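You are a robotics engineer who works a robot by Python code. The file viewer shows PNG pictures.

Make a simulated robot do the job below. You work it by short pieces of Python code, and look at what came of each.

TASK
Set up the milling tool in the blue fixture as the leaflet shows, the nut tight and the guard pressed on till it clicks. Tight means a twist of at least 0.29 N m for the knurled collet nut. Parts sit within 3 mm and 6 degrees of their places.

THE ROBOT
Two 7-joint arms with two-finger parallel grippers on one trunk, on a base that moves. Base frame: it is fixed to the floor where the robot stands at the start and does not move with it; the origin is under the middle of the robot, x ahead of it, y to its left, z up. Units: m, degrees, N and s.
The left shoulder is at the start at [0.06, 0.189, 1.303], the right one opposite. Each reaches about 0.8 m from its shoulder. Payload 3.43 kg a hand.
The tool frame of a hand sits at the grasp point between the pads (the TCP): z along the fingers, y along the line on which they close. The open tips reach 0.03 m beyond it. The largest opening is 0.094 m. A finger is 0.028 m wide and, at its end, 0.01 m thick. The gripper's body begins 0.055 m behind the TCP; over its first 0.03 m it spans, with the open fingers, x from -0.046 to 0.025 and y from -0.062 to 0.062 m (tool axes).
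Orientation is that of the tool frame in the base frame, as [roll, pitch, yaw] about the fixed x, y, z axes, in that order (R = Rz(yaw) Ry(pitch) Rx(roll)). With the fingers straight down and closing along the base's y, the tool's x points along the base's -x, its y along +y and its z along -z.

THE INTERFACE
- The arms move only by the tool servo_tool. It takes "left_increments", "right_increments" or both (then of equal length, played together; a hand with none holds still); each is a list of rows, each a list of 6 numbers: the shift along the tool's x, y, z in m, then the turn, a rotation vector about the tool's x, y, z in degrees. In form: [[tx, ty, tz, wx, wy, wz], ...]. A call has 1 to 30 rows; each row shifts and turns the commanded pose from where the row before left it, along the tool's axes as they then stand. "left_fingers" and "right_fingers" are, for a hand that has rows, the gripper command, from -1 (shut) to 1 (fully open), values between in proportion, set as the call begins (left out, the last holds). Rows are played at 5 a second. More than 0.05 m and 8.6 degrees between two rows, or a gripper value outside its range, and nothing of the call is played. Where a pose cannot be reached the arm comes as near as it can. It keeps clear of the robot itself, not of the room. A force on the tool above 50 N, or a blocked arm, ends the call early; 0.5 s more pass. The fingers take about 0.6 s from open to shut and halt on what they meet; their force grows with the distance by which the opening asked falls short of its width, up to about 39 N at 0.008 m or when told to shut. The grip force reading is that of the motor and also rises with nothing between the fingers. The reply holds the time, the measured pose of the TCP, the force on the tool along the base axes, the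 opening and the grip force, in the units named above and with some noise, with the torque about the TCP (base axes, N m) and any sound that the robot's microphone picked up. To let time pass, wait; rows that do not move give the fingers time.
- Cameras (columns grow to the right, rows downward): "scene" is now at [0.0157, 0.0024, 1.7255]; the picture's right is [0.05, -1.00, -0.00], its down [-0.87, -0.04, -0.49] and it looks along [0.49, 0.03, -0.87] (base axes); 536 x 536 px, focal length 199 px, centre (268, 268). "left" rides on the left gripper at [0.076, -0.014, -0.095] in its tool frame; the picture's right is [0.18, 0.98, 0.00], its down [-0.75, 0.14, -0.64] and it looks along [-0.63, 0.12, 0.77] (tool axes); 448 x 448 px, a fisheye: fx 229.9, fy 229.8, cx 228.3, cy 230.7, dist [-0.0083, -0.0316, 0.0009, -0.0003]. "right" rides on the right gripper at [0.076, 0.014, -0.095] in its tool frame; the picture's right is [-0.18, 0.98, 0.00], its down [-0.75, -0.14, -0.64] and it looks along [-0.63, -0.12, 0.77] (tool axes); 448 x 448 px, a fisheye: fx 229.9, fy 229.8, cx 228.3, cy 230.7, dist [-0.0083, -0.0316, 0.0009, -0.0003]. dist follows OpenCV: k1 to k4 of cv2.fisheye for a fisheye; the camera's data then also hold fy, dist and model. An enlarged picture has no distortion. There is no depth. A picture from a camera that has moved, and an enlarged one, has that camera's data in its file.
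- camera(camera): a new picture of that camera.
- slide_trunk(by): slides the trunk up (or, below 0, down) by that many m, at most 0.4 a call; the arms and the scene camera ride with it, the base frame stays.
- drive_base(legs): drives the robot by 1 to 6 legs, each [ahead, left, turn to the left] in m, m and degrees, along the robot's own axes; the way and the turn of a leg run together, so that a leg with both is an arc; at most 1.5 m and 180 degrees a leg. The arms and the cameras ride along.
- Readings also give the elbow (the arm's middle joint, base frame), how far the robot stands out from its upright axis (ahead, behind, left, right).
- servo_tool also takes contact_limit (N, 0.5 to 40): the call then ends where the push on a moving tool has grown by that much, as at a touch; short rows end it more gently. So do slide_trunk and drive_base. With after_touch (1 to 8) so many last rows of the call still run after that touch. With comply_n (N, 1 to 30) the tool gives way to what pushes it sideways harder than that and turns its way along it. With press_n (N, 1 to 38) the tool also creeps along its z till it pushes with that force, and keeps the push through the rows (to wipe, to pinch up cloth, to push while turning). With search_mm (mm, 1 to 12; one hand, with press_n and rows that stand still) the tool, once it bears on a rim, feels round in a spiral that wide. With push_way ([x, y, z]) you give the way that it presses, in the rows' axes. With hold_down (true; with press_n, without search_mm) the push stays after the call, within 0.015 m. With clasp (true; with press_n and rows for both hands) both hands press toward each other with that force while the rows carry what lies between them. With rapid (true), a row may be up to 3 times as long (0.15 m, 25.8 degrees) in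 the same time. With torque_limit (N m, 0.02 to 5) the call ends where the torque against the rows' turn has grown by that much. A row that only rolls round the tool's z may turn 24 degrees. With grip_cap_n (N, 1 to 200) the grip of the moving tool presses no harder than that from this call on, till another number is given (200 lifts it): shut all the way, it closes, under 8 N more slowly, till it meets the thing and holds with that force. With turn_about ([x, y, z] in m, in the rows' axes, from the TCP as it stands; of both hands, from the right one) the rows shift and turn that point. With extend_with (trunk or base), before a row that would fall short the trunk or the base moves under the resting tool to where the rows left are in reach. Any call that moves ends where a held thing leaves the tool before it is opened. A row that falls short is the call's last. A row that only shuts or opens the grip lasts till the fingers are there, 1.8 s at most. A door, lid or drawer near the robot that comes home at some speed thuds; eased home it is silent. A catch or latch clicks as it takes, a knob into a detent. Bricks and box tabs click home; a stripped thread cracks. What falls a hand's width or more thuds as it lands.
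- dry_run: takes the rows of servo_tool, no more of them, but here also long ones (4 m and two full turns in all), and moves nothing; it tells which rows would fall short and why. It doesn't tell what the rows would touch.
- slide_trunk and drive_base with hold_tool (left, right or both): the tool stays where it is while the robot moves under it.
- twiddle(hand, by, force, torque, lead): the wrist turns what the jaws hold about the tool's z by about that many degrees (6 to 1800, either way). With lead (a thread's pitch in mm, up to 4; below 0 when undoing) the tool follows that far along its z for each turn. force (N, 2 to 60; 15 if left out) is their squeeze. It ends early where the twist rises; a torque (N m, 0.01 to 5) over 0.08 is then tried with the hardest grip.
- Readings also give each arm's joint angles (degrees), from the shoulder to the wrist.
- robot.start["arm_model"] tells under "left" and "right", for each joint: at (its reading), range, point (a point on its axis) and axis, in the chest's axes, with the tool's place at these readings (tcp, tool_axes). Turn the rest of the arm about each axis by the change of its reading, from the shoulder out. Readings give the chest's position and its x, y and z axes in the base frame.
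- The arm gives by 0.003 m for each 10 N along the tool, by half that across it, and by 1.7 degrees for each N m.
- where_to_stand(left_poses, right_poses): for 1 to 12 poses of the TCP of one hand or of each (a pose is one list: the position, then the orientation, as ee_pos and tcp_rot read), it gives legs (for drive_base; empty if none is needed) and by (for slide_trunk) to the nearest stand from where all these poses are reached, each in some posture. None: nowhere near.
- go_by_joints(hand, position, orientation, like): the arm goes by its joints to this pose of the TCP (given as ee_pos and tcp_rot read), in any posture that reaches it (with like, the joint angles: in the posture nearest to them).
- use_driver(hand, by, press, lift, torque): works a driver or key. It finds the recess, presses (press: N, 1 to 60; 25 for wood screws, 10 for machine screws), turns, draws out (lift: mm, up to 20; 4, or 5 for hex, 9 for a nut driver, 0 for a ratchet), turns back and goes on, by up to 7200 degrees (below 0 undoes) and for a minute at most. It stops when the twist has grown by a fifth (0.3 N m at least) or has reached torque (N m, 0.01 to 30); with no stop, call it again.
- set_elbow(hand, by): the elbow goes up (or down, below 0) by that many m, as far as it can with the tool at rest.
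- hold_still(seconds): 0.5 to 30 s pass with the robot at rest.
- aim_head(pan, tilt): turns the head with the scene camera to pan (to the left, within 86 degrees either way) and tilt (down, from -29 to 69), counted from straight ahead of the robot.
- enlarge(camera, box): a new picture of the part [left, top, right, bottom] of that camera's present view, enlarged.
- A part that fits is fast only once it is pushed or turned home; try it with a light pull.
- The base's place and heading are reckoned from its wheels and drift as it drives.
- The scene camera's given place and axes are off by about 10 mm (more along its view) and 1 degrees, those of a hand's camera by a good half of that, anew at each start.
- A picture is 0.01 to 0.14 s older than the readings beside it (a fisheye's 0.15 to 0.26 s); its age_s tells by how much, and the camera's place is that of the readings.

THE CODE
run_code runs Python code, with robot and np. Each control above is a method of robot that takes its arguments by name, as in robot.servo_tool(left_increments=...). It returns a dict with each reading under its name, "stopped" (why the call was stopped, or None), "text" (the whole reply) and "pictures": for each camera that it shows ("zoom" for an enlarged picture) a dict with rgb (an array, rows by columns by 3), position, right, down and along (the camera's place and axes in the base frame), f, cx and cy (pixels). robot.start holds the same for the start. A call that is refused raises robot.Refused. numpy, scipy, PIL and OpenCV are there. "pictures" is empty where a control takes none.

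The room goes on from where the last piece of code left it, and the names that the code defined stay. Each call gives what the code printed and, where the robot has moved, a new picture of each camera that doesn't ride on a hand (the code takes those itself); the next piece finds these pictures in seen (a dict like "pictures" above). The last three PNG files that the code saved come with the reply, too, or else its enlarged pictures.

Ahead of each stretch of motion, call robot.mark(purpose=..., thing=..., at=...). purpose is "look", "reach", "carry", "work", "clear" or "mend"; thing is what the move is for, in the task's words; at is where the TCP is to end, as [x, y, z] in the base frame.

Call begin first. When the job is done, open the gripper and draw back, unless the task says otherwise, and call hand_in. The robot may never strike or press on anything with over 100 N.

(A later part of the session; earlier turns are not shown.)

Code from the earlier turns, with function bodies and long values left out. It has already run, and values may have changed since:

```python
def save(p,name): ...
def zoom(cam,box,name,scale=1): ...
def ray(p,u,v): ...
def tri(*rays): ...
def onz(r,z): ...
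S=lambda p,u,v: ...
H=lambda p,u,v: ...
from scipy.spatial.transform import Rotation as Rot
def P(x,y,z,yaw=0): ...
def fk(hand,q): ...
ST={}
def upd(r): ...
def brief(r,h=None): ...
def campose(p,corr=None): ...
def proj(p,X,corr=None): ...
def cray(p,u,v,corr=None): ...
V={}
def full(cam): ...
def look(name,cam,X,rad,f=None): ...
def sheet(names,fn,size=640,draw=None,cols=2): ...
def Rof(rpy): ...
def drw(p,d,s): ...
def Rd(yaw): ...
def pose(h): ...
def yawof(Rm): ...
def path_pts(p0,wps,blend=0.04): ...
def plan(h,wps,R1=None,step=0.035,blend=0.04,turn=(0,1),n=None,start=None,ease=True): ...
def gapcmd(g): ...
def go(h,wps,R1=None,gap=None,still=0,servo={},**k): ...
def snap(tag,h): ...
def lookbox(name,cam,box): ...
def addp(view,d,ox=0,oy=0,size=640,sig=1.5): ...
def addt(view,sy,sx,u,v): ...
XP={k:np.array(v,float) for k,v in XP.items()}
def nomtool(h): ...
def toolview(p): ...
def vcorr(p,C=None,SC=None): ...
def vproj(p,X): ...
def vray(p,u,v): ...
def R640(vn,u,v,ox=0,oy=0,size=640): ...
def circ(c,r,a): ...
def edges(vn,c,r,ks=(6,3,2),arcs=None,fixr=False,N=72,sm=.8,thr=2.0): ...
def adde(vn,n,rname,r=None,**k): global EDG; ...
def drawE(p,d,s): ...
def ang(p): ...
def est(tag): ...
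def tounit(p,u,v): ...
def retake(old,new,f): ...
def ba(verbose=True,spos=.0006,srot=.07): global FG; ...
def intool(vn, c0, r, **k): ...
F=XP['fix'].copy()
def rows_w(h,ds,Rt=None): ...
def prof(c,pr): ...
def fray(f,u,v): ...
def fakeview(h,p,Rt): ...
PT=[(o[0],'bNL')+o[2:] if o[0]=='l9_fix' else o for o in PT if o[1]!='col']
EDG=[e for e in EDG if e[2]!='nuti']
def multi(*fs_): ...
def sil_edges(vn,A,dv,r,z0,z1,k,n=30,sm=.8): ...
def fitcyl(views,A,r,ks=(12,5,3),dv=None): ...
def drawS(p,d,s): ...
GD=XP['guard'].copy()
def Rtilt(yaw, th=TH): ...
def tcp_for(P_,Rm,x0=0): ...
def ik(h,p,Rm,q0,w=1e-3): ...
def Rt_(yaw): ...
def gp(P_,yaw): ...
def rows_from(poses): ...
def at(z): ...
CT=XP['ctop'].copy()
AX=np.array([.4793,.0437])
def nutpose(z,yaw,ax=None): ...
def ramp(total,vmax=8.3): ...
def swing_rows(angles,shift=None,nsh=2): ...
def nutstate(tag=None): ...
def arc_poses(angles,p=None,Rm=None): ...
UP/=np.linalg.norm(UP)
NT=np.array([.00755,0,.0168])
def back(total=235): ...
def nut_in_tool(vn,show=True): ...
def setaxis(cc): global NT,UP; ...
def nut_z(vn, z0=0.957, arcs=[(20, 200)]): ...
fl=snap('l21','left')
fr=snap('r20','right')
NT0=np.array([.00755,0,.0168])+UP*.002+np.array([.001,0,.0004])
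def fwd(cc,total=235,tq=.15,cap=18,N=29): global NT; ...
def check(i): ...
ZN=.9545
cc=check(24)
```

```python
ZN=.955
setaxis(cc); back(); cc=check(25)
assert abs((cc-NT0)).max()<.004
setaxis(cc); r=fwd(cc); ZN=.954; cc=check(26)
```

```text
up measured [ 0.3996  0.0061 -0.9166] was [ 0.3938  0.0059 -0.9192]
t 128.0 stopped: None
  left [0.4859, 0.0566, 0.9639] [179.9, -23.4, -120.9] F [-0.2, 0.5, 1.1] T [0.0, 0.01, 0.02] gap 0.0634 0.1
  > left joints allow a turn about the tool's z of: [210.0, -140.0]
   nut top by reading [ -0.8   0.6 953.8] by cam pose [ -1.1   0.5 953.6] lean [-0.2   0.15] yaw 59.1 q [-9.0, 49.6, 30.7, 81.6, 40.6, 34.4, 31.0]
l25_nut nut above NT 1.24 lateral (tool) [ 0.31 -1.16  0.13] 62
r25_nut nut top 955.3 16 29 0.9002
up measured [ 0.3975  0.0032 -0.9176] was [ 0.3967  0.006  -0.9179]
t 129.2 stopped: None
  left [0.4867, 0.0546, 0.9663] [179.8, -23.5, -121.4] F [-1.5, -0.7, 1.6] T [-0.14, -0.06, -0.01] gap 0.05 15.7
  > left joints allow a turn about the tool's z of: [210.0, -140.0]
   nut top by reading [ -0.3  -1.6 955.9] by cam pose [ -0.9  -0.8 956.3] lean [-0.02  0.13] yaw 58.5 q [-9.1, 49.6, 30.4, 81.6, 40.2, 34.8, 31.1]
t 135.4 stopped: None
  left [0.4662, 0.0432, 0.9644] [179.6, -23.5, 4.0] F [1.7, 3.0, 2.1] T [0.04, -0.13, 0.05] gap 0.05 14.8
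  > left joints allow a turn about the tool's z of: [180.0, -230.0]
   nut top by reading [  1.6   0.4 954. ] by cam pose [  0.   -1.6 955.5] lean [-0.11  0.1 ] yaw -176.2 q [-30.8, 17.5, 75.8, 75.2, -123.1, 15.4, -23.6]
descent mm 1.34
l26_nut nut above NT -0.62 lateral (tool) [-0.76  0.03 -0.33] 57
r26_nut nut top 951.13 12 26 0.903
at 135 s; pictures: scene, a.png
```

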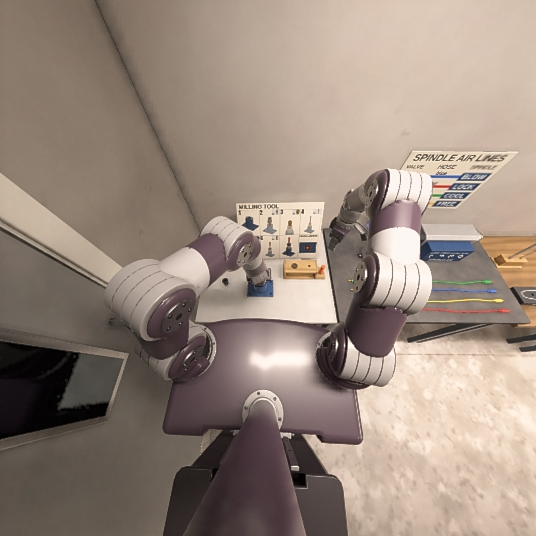

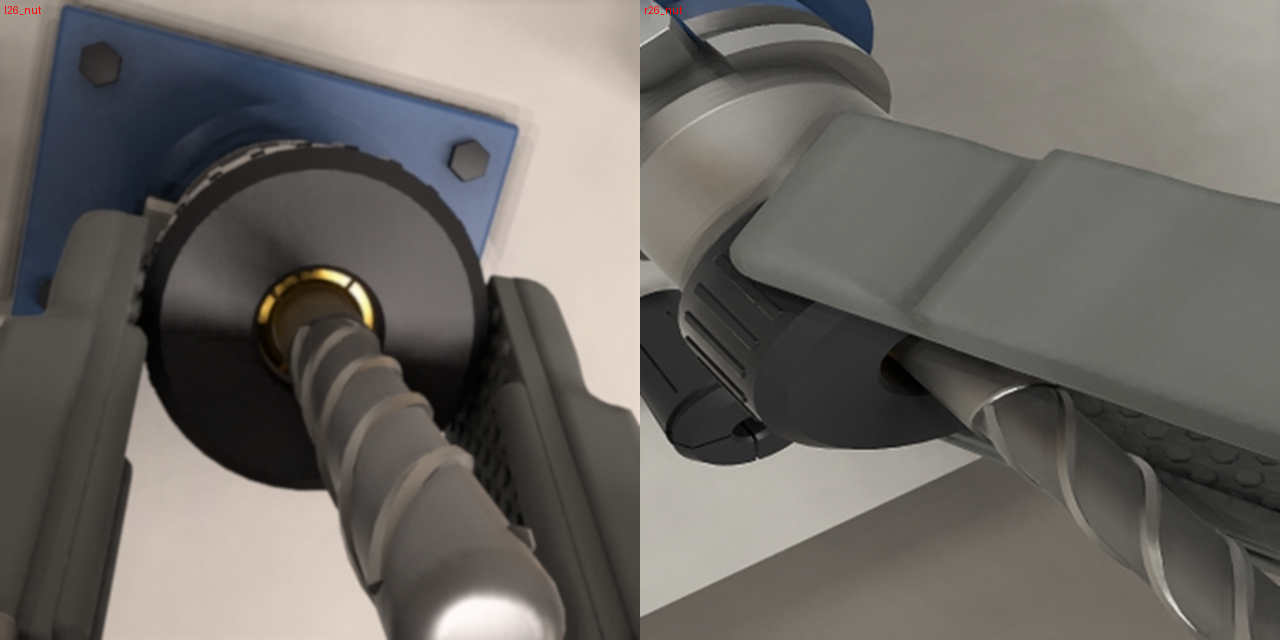

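```python
ZN=.954
setaxis(cc); back(); cc=check(27)
assert abs((cc-NT0)).max()<.004
setaxis(cc); r=fwd(cc); ZN=.953; cc=check(28)
```

```text
up measured [ 0.3993  0.0067 -0.9168] was [ 0.3971  0.0046 -0.9178]
t 142.9 stopped: None
  left [0.4874, 0.0542, 0.9629] [179.0, -23.6, -121.1] F [-0.9, 0.3, 0.1] T [0.0, -0.02, 0.01] gap 0.0627 0.0
  > left joints allow a turn about the tool's z of: [210.0, -140.0]
   nut top by reading [  0.7  -1.2 951.9] by cam pose [ -0.5   0.2 954.1] lean [ 0.57 -0.19] yaw 58.5 q [-9.2, 49.8, 31.2, 80.2, 39.3, 35.5, 32.4]
l27_nut nut above NT 0.49 lateral (tool) [-0.58  0.9  -0.25] 65
r27_nut nut top 954.26 16 27 0.9002
up measured [ 0.4012  0.0149 -0.9159] was [ 0.3982  0.0057 -0.9173]
t 144.1 stopped: None
  left [0.4865, 0.0569, 0.9633] [179.2, -23.5, -120.9] F [2.8, 0.3, 0.1] T [0.01, -0.04, 0.02] gap 0.0497 15.7
  > left joints allow a turn about the tool's z of: [210.0, -140.0]
   nut top by reading [ -0.5   0.7 952.9] by cam pose [ -1.3   0.1 952.9] lean [ 0.09 -0.12] yaw 58.8 q [-9.1, 49.4, 31.5, 80.5, 39.5, 35.0, 32.0]
t 147.1 stopped: stopped in row 13 (left hand): the torque grew by the amount asked; the commanded pose is now the measured one
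  left [0.4928, 0.0373, 0.9624] [179.8, -24.0, 151.1] F [0.3, -0.1, 0.4] T [-0.1, 0.11, -0.21] gap 0.0481 20.2
  > left joints allow a turn about the tool's z of: [170.0, -170.0]
  > stopped in row 13 (left hand): the torque grew by the amount asked; the commanded pose is now the measured one
   nut top by reading [  0.6   0.8 952.2] by cam pose [ -0.9   0.4 954. ] lean [0.58 0.14] yaw -29.0 q [-24.0, 61.4, 21.6, 65.5, -2.6, 55.2, -2.9]
descent mm -0.18
l28_nut nut above NT 0.59 lateral (tool) [-0.32  0.1  -0.14] 61
r28_nut nut top 953.86 11 17 0.902
at 147 s; pictures: scene, a.png
```

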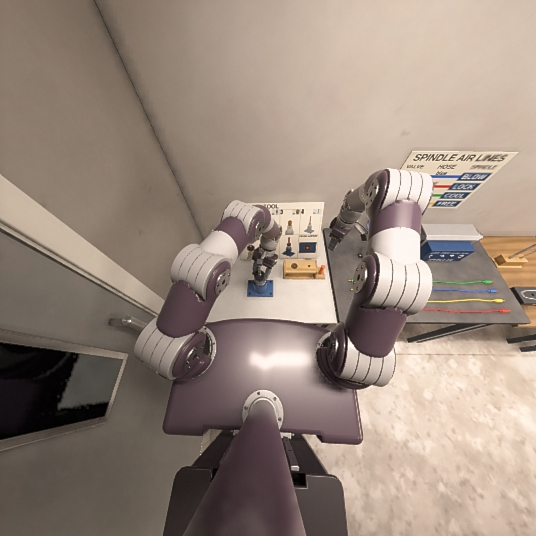

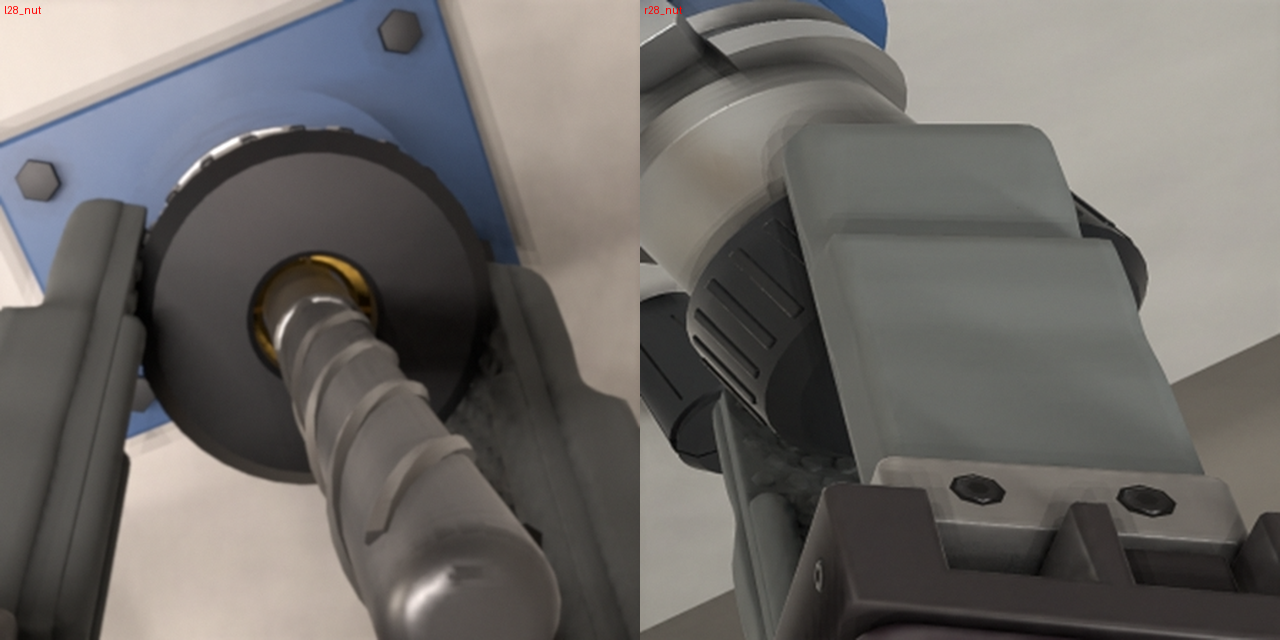

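```python
NT=cc.copy(); p,Rm=pose('left'); UP=(UP+Rm.T@[0,0,1.]); UP/=np.linalg.norm(UP)
def twist():
    p,Rm=pose('left'); rr=p-(p+Rm@NT); Fv=np.array(ST['left_contact_force']); Tz=ST['left_ft_torque'][2]+np.cross(rr,Fv)[2]
    print('   twist about the nut axis',round(float(Tz),3)); return Tz
twist()
robot.mark(purpose='work',thing='knurled collet nut',at=arc_poses([-8])[-1][0].tolist())
r=brief(robot.servo_tool(left_increments=swing_rows([0]+[-.7]*10+[0,0,0]),turn_about=NT.tolist(),left_fingers=-1,grip_cap_n=200,torque_limit=.55),'left'); nutstate(); twist(); print(r['text'])
```

```text
twist about the nut axis -0.209
t 150.6 stopped: stopped in row 12 (left hand): the torque grew by the amount asked; the commanded pose is now the measured one
  left [0.4905, 0.0362, 0.9641] [179.7, -23.6, 145.8] F [0.9, -1.0, -0.5] T [-0.13, -0.08, -0.04] gap 0.0482 38.3
  > left joints allow a turn about the tool's z of: [160.0, -170.0]
  > stopped in row 12 (left hand): the torque grew by the amount asked; the commanded pose is now the measured one
   nut top by reading [ -0.6   0.7 954.3] by cam pose [ -0.9  -0.1 954. ] lean [-0.09  0.19] yaw -34.3 q [-25.1, 60.9, 22.0, 66.1, -4.8, 54.4, -5.5]
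   twist about the nut axis -0.044
clock: 150.6
left_ee_pos: [0.4905, 0.0362, 0.9641]
left_tcp_rot: [179.7, -23.6, 145.8]
left_contact_force: [0.9, -1.0, -0.5]
left_ft_torque: [-0.13, -0.08, -0.04]
left_finger_gap: 0.0482
left_finger_force: 38.3
left_joint angles: [-25.1, 60.9, 22.0, 66.1, -4.8, 54.4, -5.5]
left_elbow: [0.4038, 0.0601, 1.3658]
right_ee_pos: [0.5791, -0.2652, 1.0865]
right_tcp_rot: [-179.9, -0.1, -127.6]
right_contact_force: [-0.1, -0.2, -0.1]
right_ft_torque: [-0.03, 0.01, 0.02]
right_finger_gap: 0.0421
right_finger_force: 0.0
right_joint angles: [9.6, 37.5, 23.0, 79.6, -0.1, 39.8, -61.9]
right_elbow: [0.3804, -0.2316, 1.4758]
left joints allow a turn about the tool's z of: [160.0, -170.0]
trunk travel left (down, up): [-0.876, 0.114]
robot x, y, heading: [0.0679, 0.0039, -0.1]
stands out: [0.562, 0.241, 0.275, 0.342]
chest position: [0.0742, -0.0011, 1.3044]
chest axes: [[1.0, 0.0002, -0.0023], [-0.0002, 1.0, 0.0009], [0.0023, -0.0009, 1.0]]
head pan, tilt: [2.9, 60.3]
stopped in row 12 (left hand): the torque grew by the amount asked; the commanded pose is now the measured one
at 151 s; pictures: scene
```

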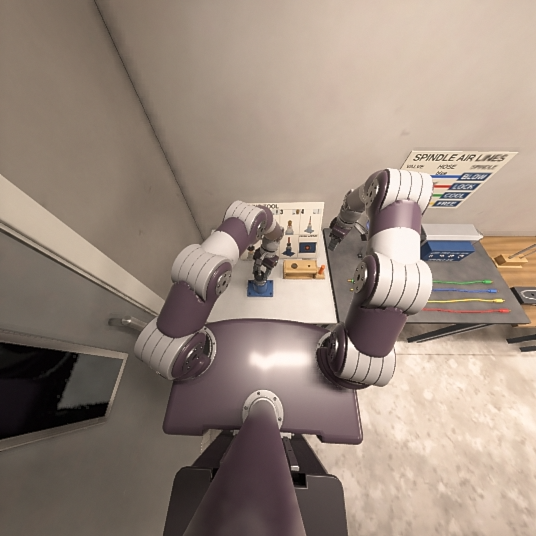

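```python
robot.mark(purpose='work',thing='knurled collet nut',at=arc_poses([-3])[-1][0].tolist())
r=brief(robot.servo_tool(left_increments=swing_rows([-.6]*5+[0,0,0,0]),turn_about=NT.tolist(),torque_limit=.8),'left'); nutstate(); twist()
print([l for l in r['text'].split('\n') if 'mean' in l or 'sound' in l])
```

```text
t 153.3 stopped: None
  left [0.4902, 0.0357, 0.9641] [179.7, -23.9, 143.9] F [-0.1, 4.2, 2.9] T [0.02, -0.06, 0.56] gap 0.0482 38.5
  > left joints allow a turn about the tool's z of: [160.0, -180.0]
   nut top by reading [ -0.6   0.6 954.4] by cam pose [ -0.3   0.2 954.2] lean [0.16 0.02] yaw -36.2 q [-25.5, 61.0, 22.0, 66.0, -5.6, 54.4, -6.4]
   twist about the nut axis 0.608
['left_mean force: [-0.09, 3.68, 3.16]', 'right_mean force: [0.13, -0.05, 0.11]']
at 153 s; pictures: scene
```

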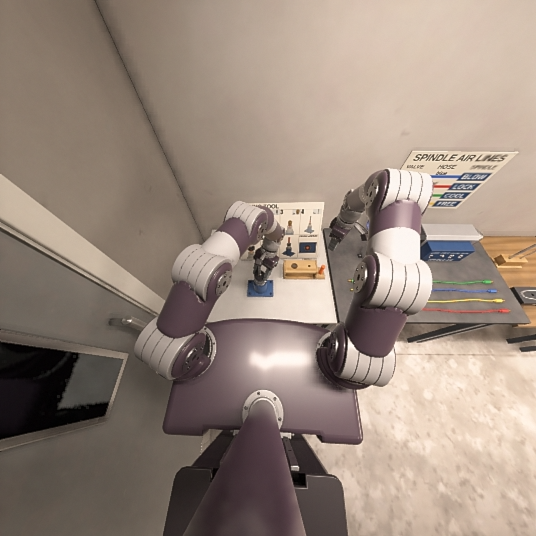

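```python
for pk,yaw in(([.53,.25,1.12],-55),([.50,.25,1.13],-45),([.50,.24,1.14],-55)):
    f=fakeview('left',pk,Rd(yaw)); print(pk,yaw,proj(f,[[F[0],F[1],.955],[F[0],F[1],1.04],[F[0],F[1],1.09]]).round().tolist())
PK=np.array([.50,.25,1.13])
p0,Ra=pose('left'); c0=p0+Ra@NT
from scipy.spatial.transform import Slerp
sl=Slerp([0,1],Rot.from_matrix([Ra,Rd(-40)]))
ps=[(p0,Ra),(p0,Ra),(p0,Ra)]
for dz,w in((.004,0),(.012,.03),(.026,.18),(.046,.42),(.07,.68),(.094,.9)):
    Rm=sl(w).as_matrix(); ps.append((c0+[0,0,dz]-Rm@(NT*(1-w)+np.array([0,0,.016])*w),Rm))
rows=rows_from(ps)
pl_,Rl_=ps[-1]
rest=plan('left',[[pl_[0],pl_[1],1.13],PK],Rd(-45),start=(pl_,Rl_),step=.028,blend=.035,ease=False,turn=(0,.5))
last=np.array(rest[-1]); rest=rest[:-1]+[list(map(float,last*.6)),list(map(float,last*.3)),list(map(float,last*.1))]
rows+=rest
def clear(rows,p,Rm):
    out=[]
    for r_ in rows:
        for k in range(3):
            p=p+Rm@np.array(r_[:3])/3; Rm=Rm@Rot.from_rotvec(np.radians(r_[3:])/3).as_matrix()
        Q=(np.c_[np.full(40,CT[0]),np.full(40,CT[1]),np.linspace(.955,1.0375,40)]-p)@Rm
        def box(lo,hi): return np.linalg.norm(np.maximum(0,np.maximum(np.array(lo)-Q,Q-np.array(hi))),axis=1).min()-.006
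        out.append((round(box([-.046,-.062,-.2],[.025,.062,-.055])*1000),round(min(box([-.014,.033,-.055],[.014,.06,.03]),box([-.014,-.06,-.055],[.014,-.033,.03]))*1000)))
    return out
print(len(rows),clear(rows,p0,Ra)); print(robot.dry_run(left_increments=rows)['text'])
```

```text
[0.53, 0.25, 1.12] -55 [[112.0, 219.0], [90.0, 258.0], [75.0, 289.0]]
[0.5, 0.25, 1.13] -45 [[113.0, 210.0], [91.0, 248.0], [76.0, 278.0]]
[0.5, 0.24, 1.14] -55 [[134.0, 218.0], [116.0, 256.0], [103.0, 285.0]]
20 [(7, 26), (7, 26), (7, 26), (6, 26), (10, 26), (28, 26), (51, 26), (75, 26), (101, 33), (126, 49), (140, 56), (141, 59), (141, 66), (144, 79), (151, 96), (162, 117), (176, 139), (185, 153), (190, 160), (192, 163)]
every row is in reach
at 153 s; pictures: scene
```

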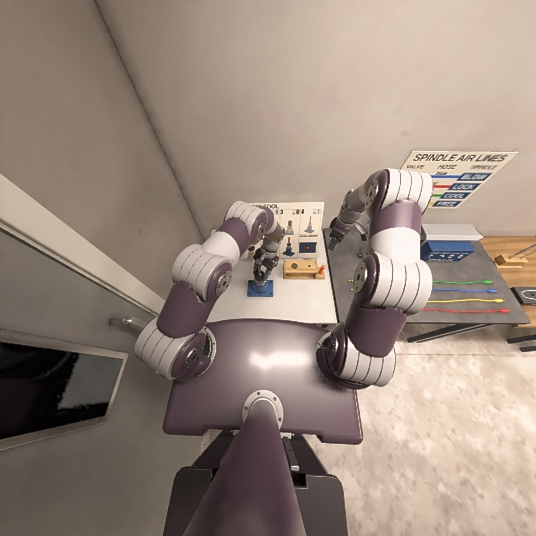

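```python
robot.mark(purpose='clear',thing='knurled collet nut',at=PK.tolist())
r=brief(robot.servo_tool(left_increments=rows+[[0]*6]*2,left_fingers=gapcmd(.066)),'left')
fl=snap('l30','left'); fr=snap('r30','right'); fs=full('scene')
look('l30_cut','left',[CT[0],CT[1],.99],.06,fl); look('r30_cut','right',[CT[0],CT[1],.985],.06,fr); look('s30_cut','scene',[CT[0],CT[1],.95],.085,fs); look('r30_guard','right',GD-[0,0,.03],.035,fr)
look('r30_fix','right',[F[0],F[1],.84],.07,fr); look('l30_fix','left',[F[0],F[1],.84],.08,fl); look('s30_guard','scene',GD-[0,0,.03],.05,fs)
sheet(['l30_cut','r30_cut','s30_cut','r30_guard'],'a.png'); sheet(['r30_fix','l30_fix','s30_guard'],'b.png')
```

```text
t 158.9 stopped: None
  left [0.5027, 0.2519, 1.1293] [-179.9, 0.0, 133.9] F [1.3, -0.8, -0.1] T [-0.01, -0.01, -0.01] gap 0.0663 0.0
  > left joints allow a turn about the tool's z of: [110.0, -220.0]
at 159 s; pictures: scene, a.png, b.png
```

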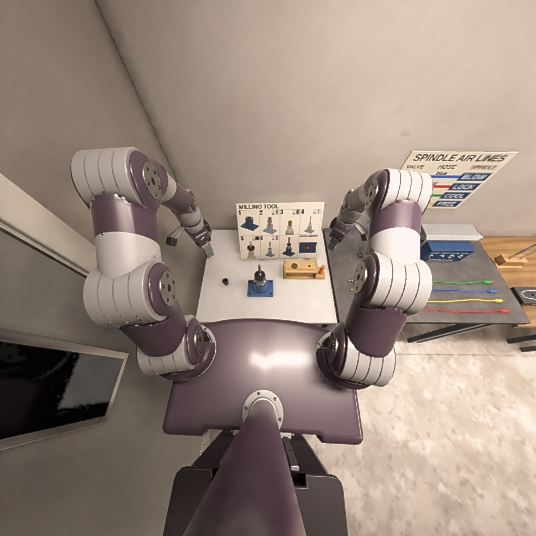

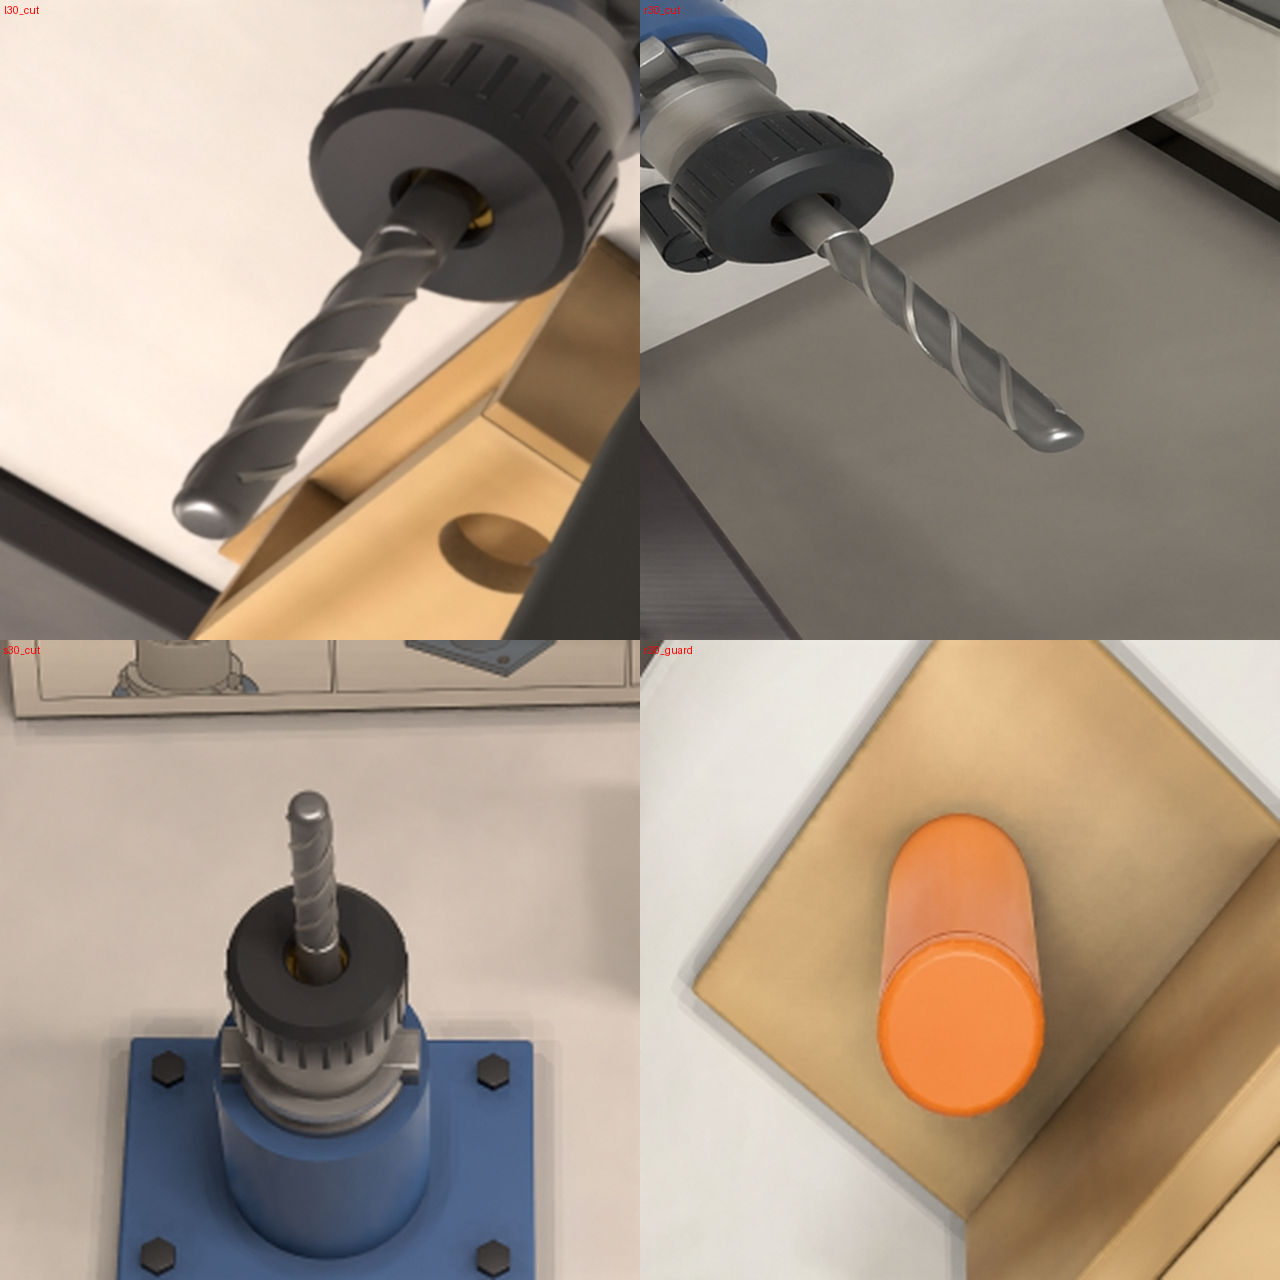

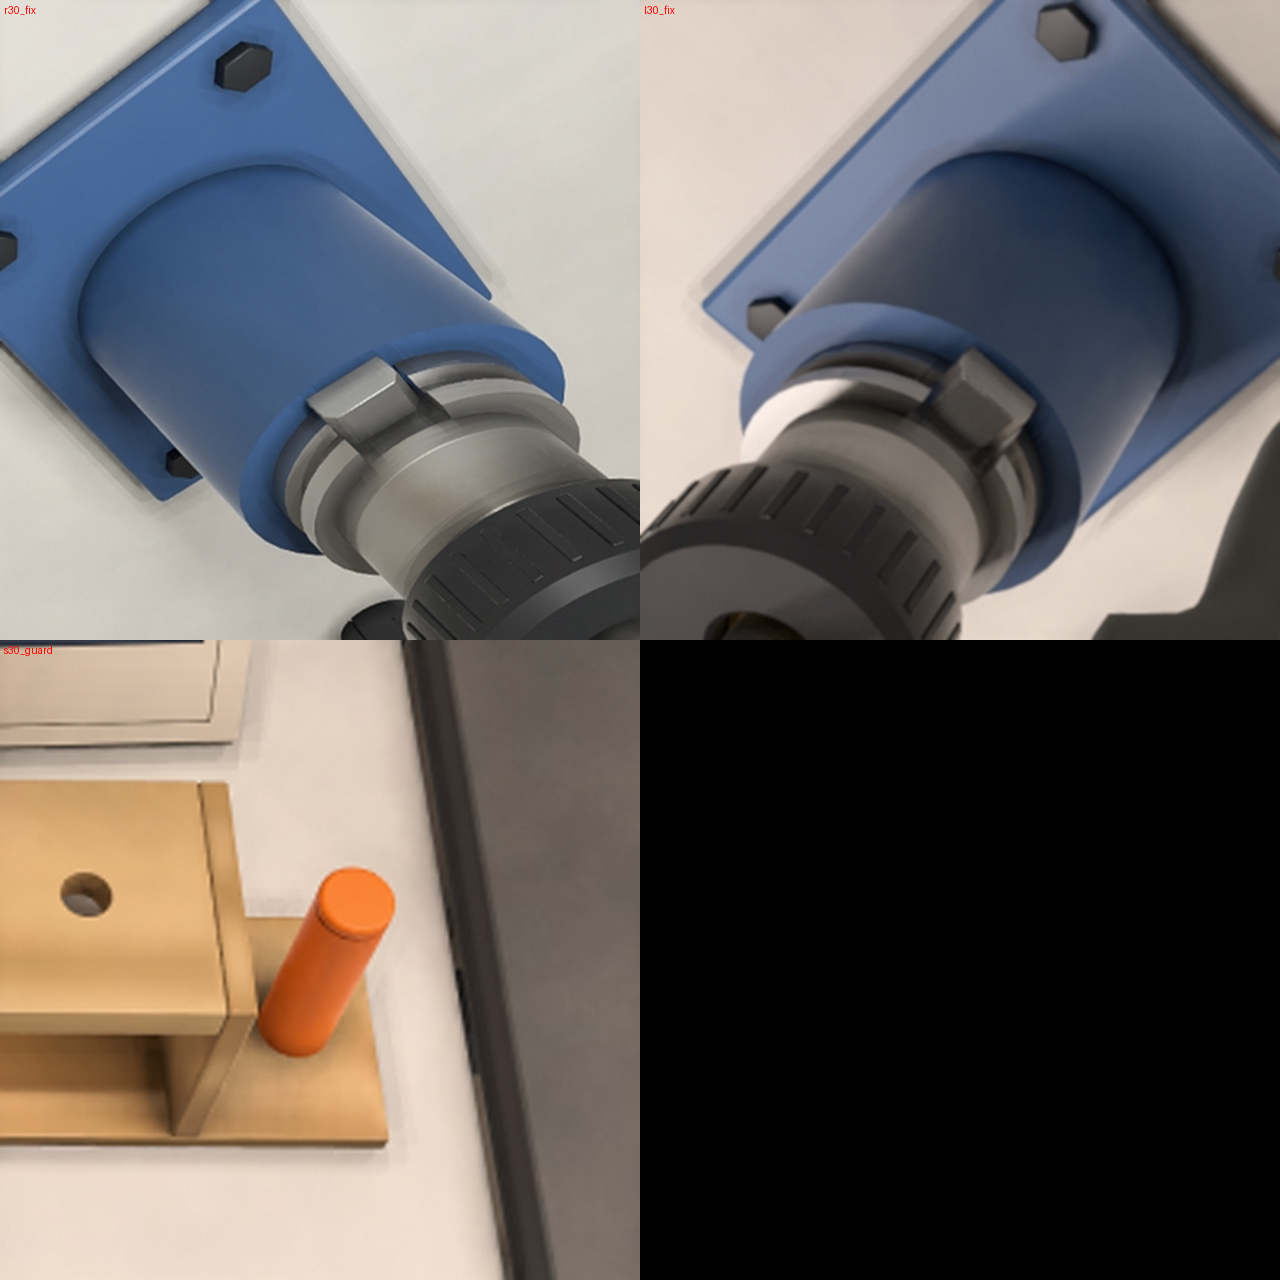

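```python
addp('r30_fix',dict(bNR=(246,70)),sig=2); addp('l30_fix',dict(bNL=(1063,35)),ox=640,sig=2)
addp('s30_cut',dict(bFL=(168,1067),bFR=(494,1070),bNL=(158,1254),bNR=(494,1257)),oy=640)
XP['ctop2']=XP['ctop'].copy(); XP['nutf']=np.array([AX[0],AX[1],.954])
addp('l30_cut',dict(ctop2=(203,518)),sig=3); addp('r30_cut',dict(ctop2=(1059,440)),ox=640,sig=2); addp('s30_cut',dict(ctop2=(309,806)),oy=640,sig=2)
addp('r30_cut',dict(black=(702,257)),ox=640,sig=2)
addp('r30_guard',dict(guard=(961,1030)),ox=640,oy=640,sig=2.5); addp('s30_guard',dict(guard=(357,899),chole=(86,894),rBR=(388,1141)),oy=640,sig=2)
addp('r8_guard',dict(guard=(981-640,388)),sig=6)
PT=[o for o in PT if o[0]!='r8_guard']
ba(verbose=False)
adde('r30_fix','fix','fixo',arcs=[(170,380)],ks=(6,3,2)); adde('l30_fix','fix','fixo',arcs=[(0,200)],ks=(6,3,2))
for vn in('l30_cut','r30_cut','s30_cut'): adde(vn,'nutf','nutt',ks=(6,3,2),thr=.6)
ba(verbose=['ctop','ctop2','nutf','seat','guard'])
GD=XP['guard'].copy()
A,dv,rg=fitcyl([('r30_guard',.81,.865),('s30_guard',.815,.865),('r8_guard',.81,.865),('r3_guard',.85,.868)],[GD[0],GD[1],.875],.011,ks=(10,5,3))
sheet(['r30_guard','s30_guard','r8_guard','r3_guard'],'a.png',draw=multi(drawS,prof([A[0],A[1],GD[2]],[(rg,-.0015),(rg,.804-GD[2])])))
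```

```text
code24:73: RuntimeWarning: invalid value encountered in sqrt
  sd=np.sqrt(np.diag(np.linalg.pinv(s.jac.T@s.jac)));Xs,Rs,Cs,_,_=un(sd)
r30_fix fixo d [-0.4  0.5] r 31.97 40 / 42
l30_fix fixo d [ 0.2 -0.1] r 31.95 36 / 40
l30_cut nutt d [-0.4 -0.3] r 21.64 17 / 72
r30_cut nutt d [1.  0.7] r 22.05 20 / 72
s30_cut nutt d [-0.7 -1. ] r 22.27 26 / 72
cost 240.9 n 3429 worst [('r0_fix', 'fixi', 2.6), ('r0_fix', 'kL', 2.4), ('r30_cut', 'nutt', 2.4), ('l30_cut', 'nutt', 2.3), ('r30_cut', 'ctop2', 2.3)]
  guard [ 0.5804 -0.2656  0.8776] [0.5 0.4 1.2]
  seat [0.4794 0.0438 0.942 ] [0.3 0.3 0.9]
  ctop [0.4786 0.0435 1.0375] [0.3 0.3 1. ]
  ctop2 [0.4784 0.0424 1.0373] [0.4 0.5 1. ]
  nutf [0.4608 0.0495 0.9371] [0.3 0.3 0.9]
 rad {'fixo': 31.91, 'fixi': 17.43, 'holdi': 16.15, 'brassi': 7.25, 'nutt': 21.98, 'brasso': 13.49, 'chole': 6.84} fg [0.0138 0.0296 0.001 ]
  left [-2.  -5.8 -3.7] [-0.09 -0.14  0.04] sd [0.2 0.5 0.9] [0.07 0.06 0.06]
  right [-2.9 -2.2  0. ] [ 0.36 -0.75 -0.11] sd [0.2 0.5 0.8] [0.06 0.06 0.05]
  scene [  7.9   3.1 -11.7] [-0.42  0.58  0.13] sd [1.3 1.4 1.5] [0.08 0.08 0.07]
 stops {'l0': [-0.3, -0.6, 2.2], 'l10': [-0.4, -0.4, -0.4], 'l12': [0.1, 0.0, -0.2], 'l15': [-0.0, 1.0, 0.2], 'l16': [0.5, 0.2, -0.1], 'l17': [0.4, -0.3, -0.3], 'l18': [0.9, -0.0, -0.0], 'l2': [0.5, -0.3, 0.1], 'l30': [0.9, -0.2, -0.1], 'l4': [-0.0, 0.0, 0.3], 'l7': [0.5, 0.6, 0.5], 'l9': [-0.3, -1.1, 0.8], 'r0': [-0.2, 0.5, 2.0], 'r1': [-0.3, -1.9, 0.4], 'r11': [1.0, -0.4, -0.2], 'r13': [0.2, -0.7, -0.6], 'r14': [1.6, 1.5, -0.1], 'r3': [-0.7, -0.2, -1.4], 'r30': [-0.0, 0.1, -0.1], 'r5': [0.1, 0.2, -1.0], 'r8': [0.1, 0.1, 0.2], 'r9': [-0.8, -0.4, -0.1], 's0': [0.1, 0.1, 0.0], 's10': [0.1, 0.0, 0.0], 's30': [-0.1, -0.1, -0.1], 's4': [-0.0, -0.1, -0.1], 's5': [-0.0, 0.2, 0.1],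 's6': [0.0, 0.1, -0.0], 's7': [-0.1, -0.1, 0.1], 's8': [-0.0, -0.2, -0.0], 's9': [0.1, 0.0, 0.0]}
axis [ 0.5807 -0.2655  0.875 ] lean deg [0.07 0.05] r 9.97 [(58, 0.14), (57, 1.19), (58, 0.21), (60, 0.17)]
at 159 s; pictures: a.png
```

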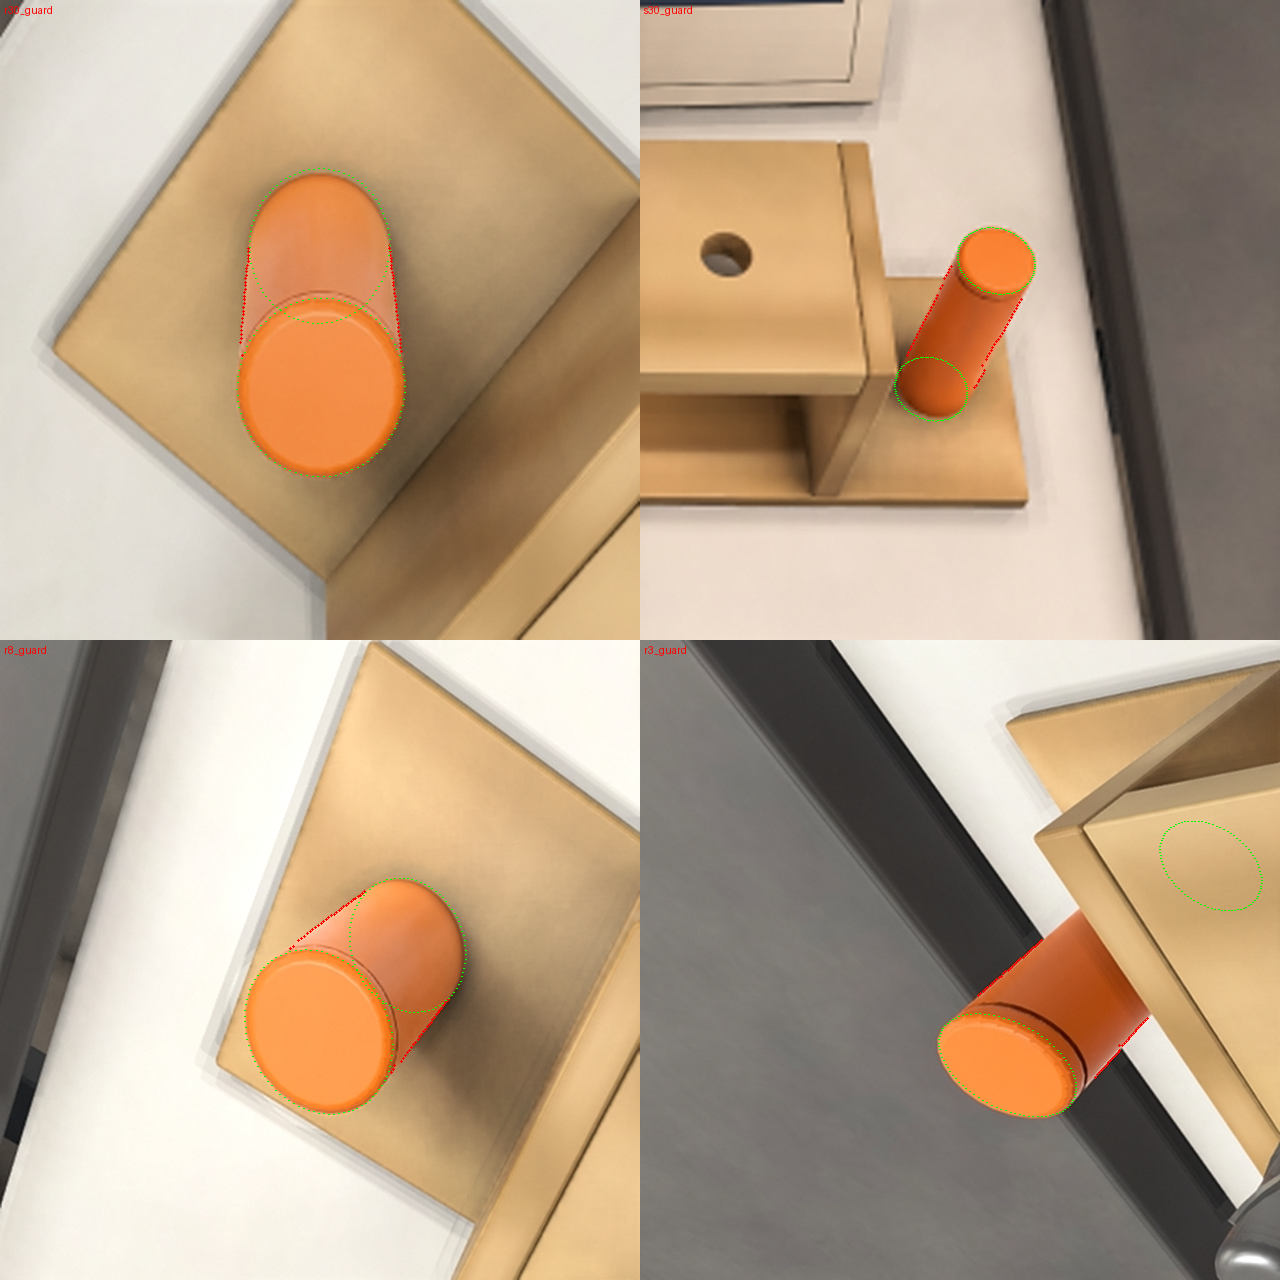

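```python
EDG=[e for e in EDG if e[1]!='nutf']; XP['nutf']=np.array([AX[0],AX[1],.954])
for vn in('l30_cut','r30_cut','s30_cut'): adde(vn,'nutf','nutt',ks=(6,3,2),thr=.6)
ba(verbose=['ctop2','nutf','guard'])
te,Re=est('r30'); GG=np.array([.5806,-.2655,.872])
robot.mark(purpose='reach',thing='guard',at=GG.tolist())
r=go('right',[[GG[0],GG[1],.95],GG],Rd(92.3),start=(te,Re),step=.03,blend=.02,turn=(0,.7),still=2)
fr=snap('r31','right'); look('r31_guard','right',GD-[0,0,.025],.04,fr)
sheet(['r31_guard'],'a.png',size=896,draw=prof([GG[0],GG[1],GD[2]],[(.01,-.0015),(.01,-.072)]))
```

```text
l30_cut nutt d [-0.2 -0.9] r 22.0 56 / 72
r30_cut nutt d [-1. -1.] r 21.9 57 / 72
s30_cut nutt d [ 0.9 -0.4] r 22.72 39 / 72
cost 202.5 n 3518 worst [('r30_cut', 'black', 2.6), ('r0_fix', 'fixi', 2.6), ('r1_fix', 'nut', 2.6), ('r0_fix', 'kL', 2.3), ('r0_fix', 'fixo', 1.9)]
  guard [ 0.5804 -0.2657  0.877 ] [0.5 0.4 1.2]
  ctop2 [0.4783 0.0422 1.037 ] [0.4 0.5 1. ]
  nutf [0.4789 0.043  0.9541] [0.3 0.3 0.9]
 rad {'fixo': 31.9, 'fixi': 17.42, 'holdi': 16.15, 'brassi': 7.25, 'nutt': 22.06, 'brasso': 13.49, 'chole': 6.85} fg [0.0138 0.0297 0.001 ]
  left [-2.2 -5.9 -3.8] [-0.11 -0.09  0.08] sd [0.2 0.5 0.9] [0.07 0.06 0.06]
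  right [-2.9 -2.2  0. ] [ 0.38 -0.74 -0.07] sd [0.2 0.5 0.8] [0.06 0.06 0.05]
  scene [  8.7   4.5 -11.4] [-0.34  0.53  0.12] sd [1.3 1.4 1.4] [0.08 0.08 0.07]
 stops {'l0': [-0.4, -0.6, 2.3], 'l10': [-0.4, -0.3, -0.5], 'l12': [0.2, 0.2, -0.4], 'l15': [-0.0, 1.1, -0.0], 'l16': [0.5, 0.2, -0.1], 'l17': [0.4, -0.2, -0.3], 'l18': [0.7, -0.1, -0.0], 'l2': [0.5, -0.2, 0.1], 'l30': [0.4, -0.4, -0.1], 'l4': [0.0, 0.1, 0.3], 'l7': [0.5, 0.7, 0.6], 'l9': [-0.2, -1.0, 0.5], 'r0': [-0.1, 0.2, 2.2], 'r1': [-0.2, -2.0, 0.5], 'r11': [1.0, -0.5, -0.1], 'r13': [0.2, -0.8, -0.6], 'r14': [1.6, 1.2, -0.1], 'r3': [-0.6, -0.3, -1.3], 'r30': [-0.4, 0.4, -0.0], 'r5': [0.0, 0.3, -0.8], 'r8': [0.2, -0.0, 0.3], 'r9': [-0.7, -0.5, -0.1], 's0': [0.0, 0.0, -0.0], 's10': [0.0, 0.0, -0.0], 's30': [0.1, 0.4, 0.1], 's4': [-0.0, -0.2, -0.1], 's5': [-0.0, 0.1, 0.0], 's6': [-0.0, 0.1, -0.0], 's7': [-0.1, -0.1, 0.0], 's8': [-0.0, -0.3, -0.1], 's9': [0.1, -0.0, -0.0]}
t 161.4 stopped: None
  right [0.5809, -0.265, 0.8724] [179.9, 0.0, -87.7] F [0.0, 0.1, -0.9] T [0.02, 0.01, 0.02] gap 0.0421 0.0
  > right joints allow a turn about the tool's z of: [270.0, -70.0]
at 161 s; pictures: scene, a.png
```

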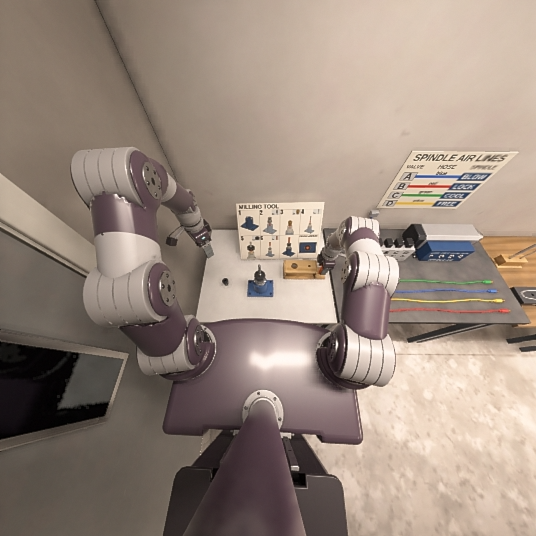

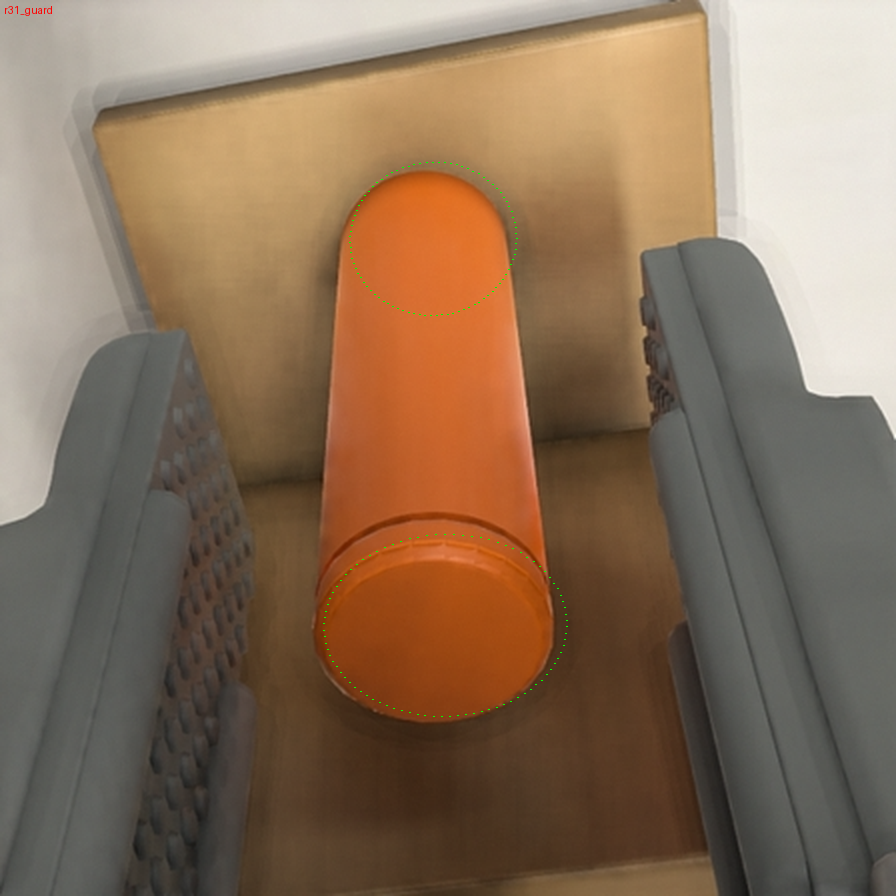

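```python
q=toolview(V['r31_guard']); q['stop']='none'; q['name']='_t'; V['_t']=q
g0=onz(vray(q,434*448/896-.5,634*448/896-.5),-.0035); print(g0*1000)
g1=onz(vray(q,426*448/896-.5,245*448/896-.5),.0675); print(g1*1000)
gc,E=intool('r31_guard',g0,.0099,ks=(4,3,2),arcs=[(100,260)])
sh=np.array([g0[0]*.5+g1[0]*.5,g0[1]*.5+g1[1]*.5,0]); assert np.abs(sh).max()<.003
robot.mark(purpose='reach',thing='guard',at=GG.tolist())
r=brief(robot.servo_tool(right_increments=[[float(x) for x in sh]+[0,0,0]]+[[0]*6]*3,right_fingers=-1),'right')
fr=snap('r32','right'); look('r32_guard','right',GD-[0,0,.025],.04,fr)
sheet(['r32_guard'],'a.png')
```

```text
[-0.5463 -0.51   -3.5   ]
[-0.3224 -0.3701 67.5   ]
r31_guard in tool [ 1.14 -0.38 -5.65] at given z [-0.75 -0.67 -3.5 ] r 10.14 31 / 32
t 162.6 stopped: None
  right [0.5813, -0.2648, 0.8716] [179.8, 0.0, -87.7] F [0.4, 0.9, -0.7] T [0.02, 0.04, 0.01] gap 0.0189 38.9
  > right joints allow a turn about the tool's z of: [270.0, -70.0]
at 163 s; pictures: scene, a.png
```

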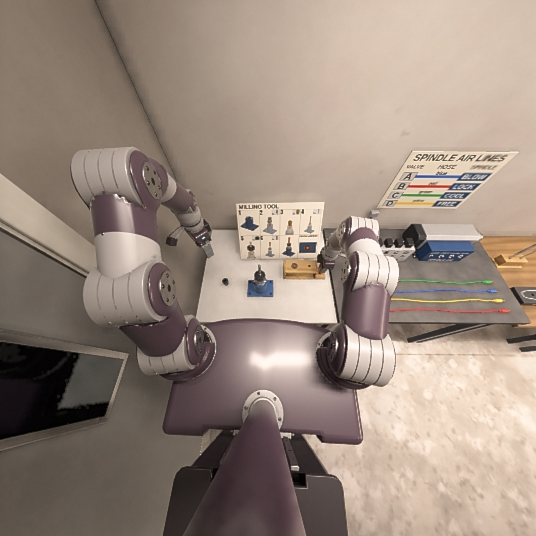

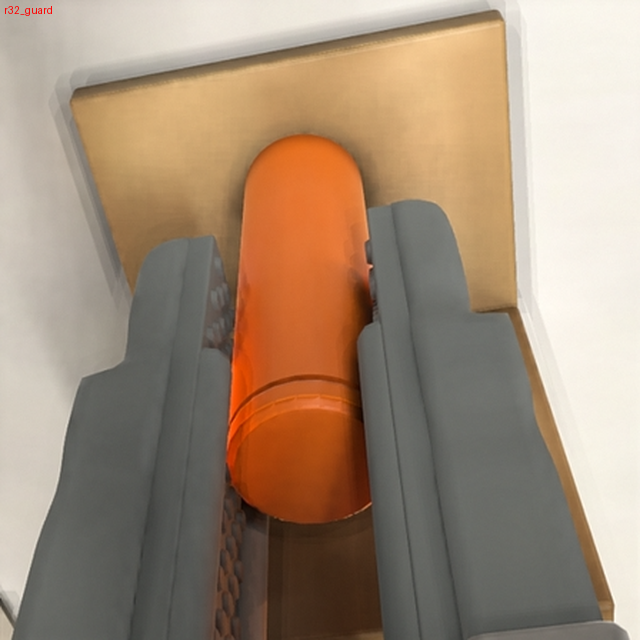

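```python
C2=XP['ctop2'].copy(); p0=np.array([.5808,-.2652,.872]); T=np.array([C2[0],C2[1],1.112])
robot.mark(purpose='carry',thing='guard',at=T.tolist())
r=go('right',[[p0[0],p0[1],1.135],[T[0],T[1],1.135],T],Rd(45),start=(p0,pose('right')[1]),step=.032,blend=[.15,.022],turn=(.22,.9),still=3)
fr=snap('r33','right'); fl=snap('l33','left'); fs=full('scene')
look('r33_g','right',C2+[0,0,.015],.028,fr); look('r33_fix','right',[F[0],F[1],.87],.085,fr); look('l33_g','left',C2+[0,0,.015],.035,fl); look('l33_cut','left',[CT[0],CT[1],.97],.05,fl); look('s33_g','scene',C2+[0,0,-.03],.085,fs); look('l33_fix','left',[F[0],F[1],.84],.08,fl)
sheet(['r33_g','l33_g','s33_g','r33_fix'],'a.png')
```

```text
t 168.0 stopped: None
  right [0.4772, 0.043, 1.1134] [-179.6, 0.0, -135.3] F [0.9, -0.2, -0.5] T [-0.03, -0.03, 0.0] gap 0.0189 38.7
  > right joints allow a turn about the tool's z of: [180.0, -160.0]
at 168 s; pictures: scene, a.png
```

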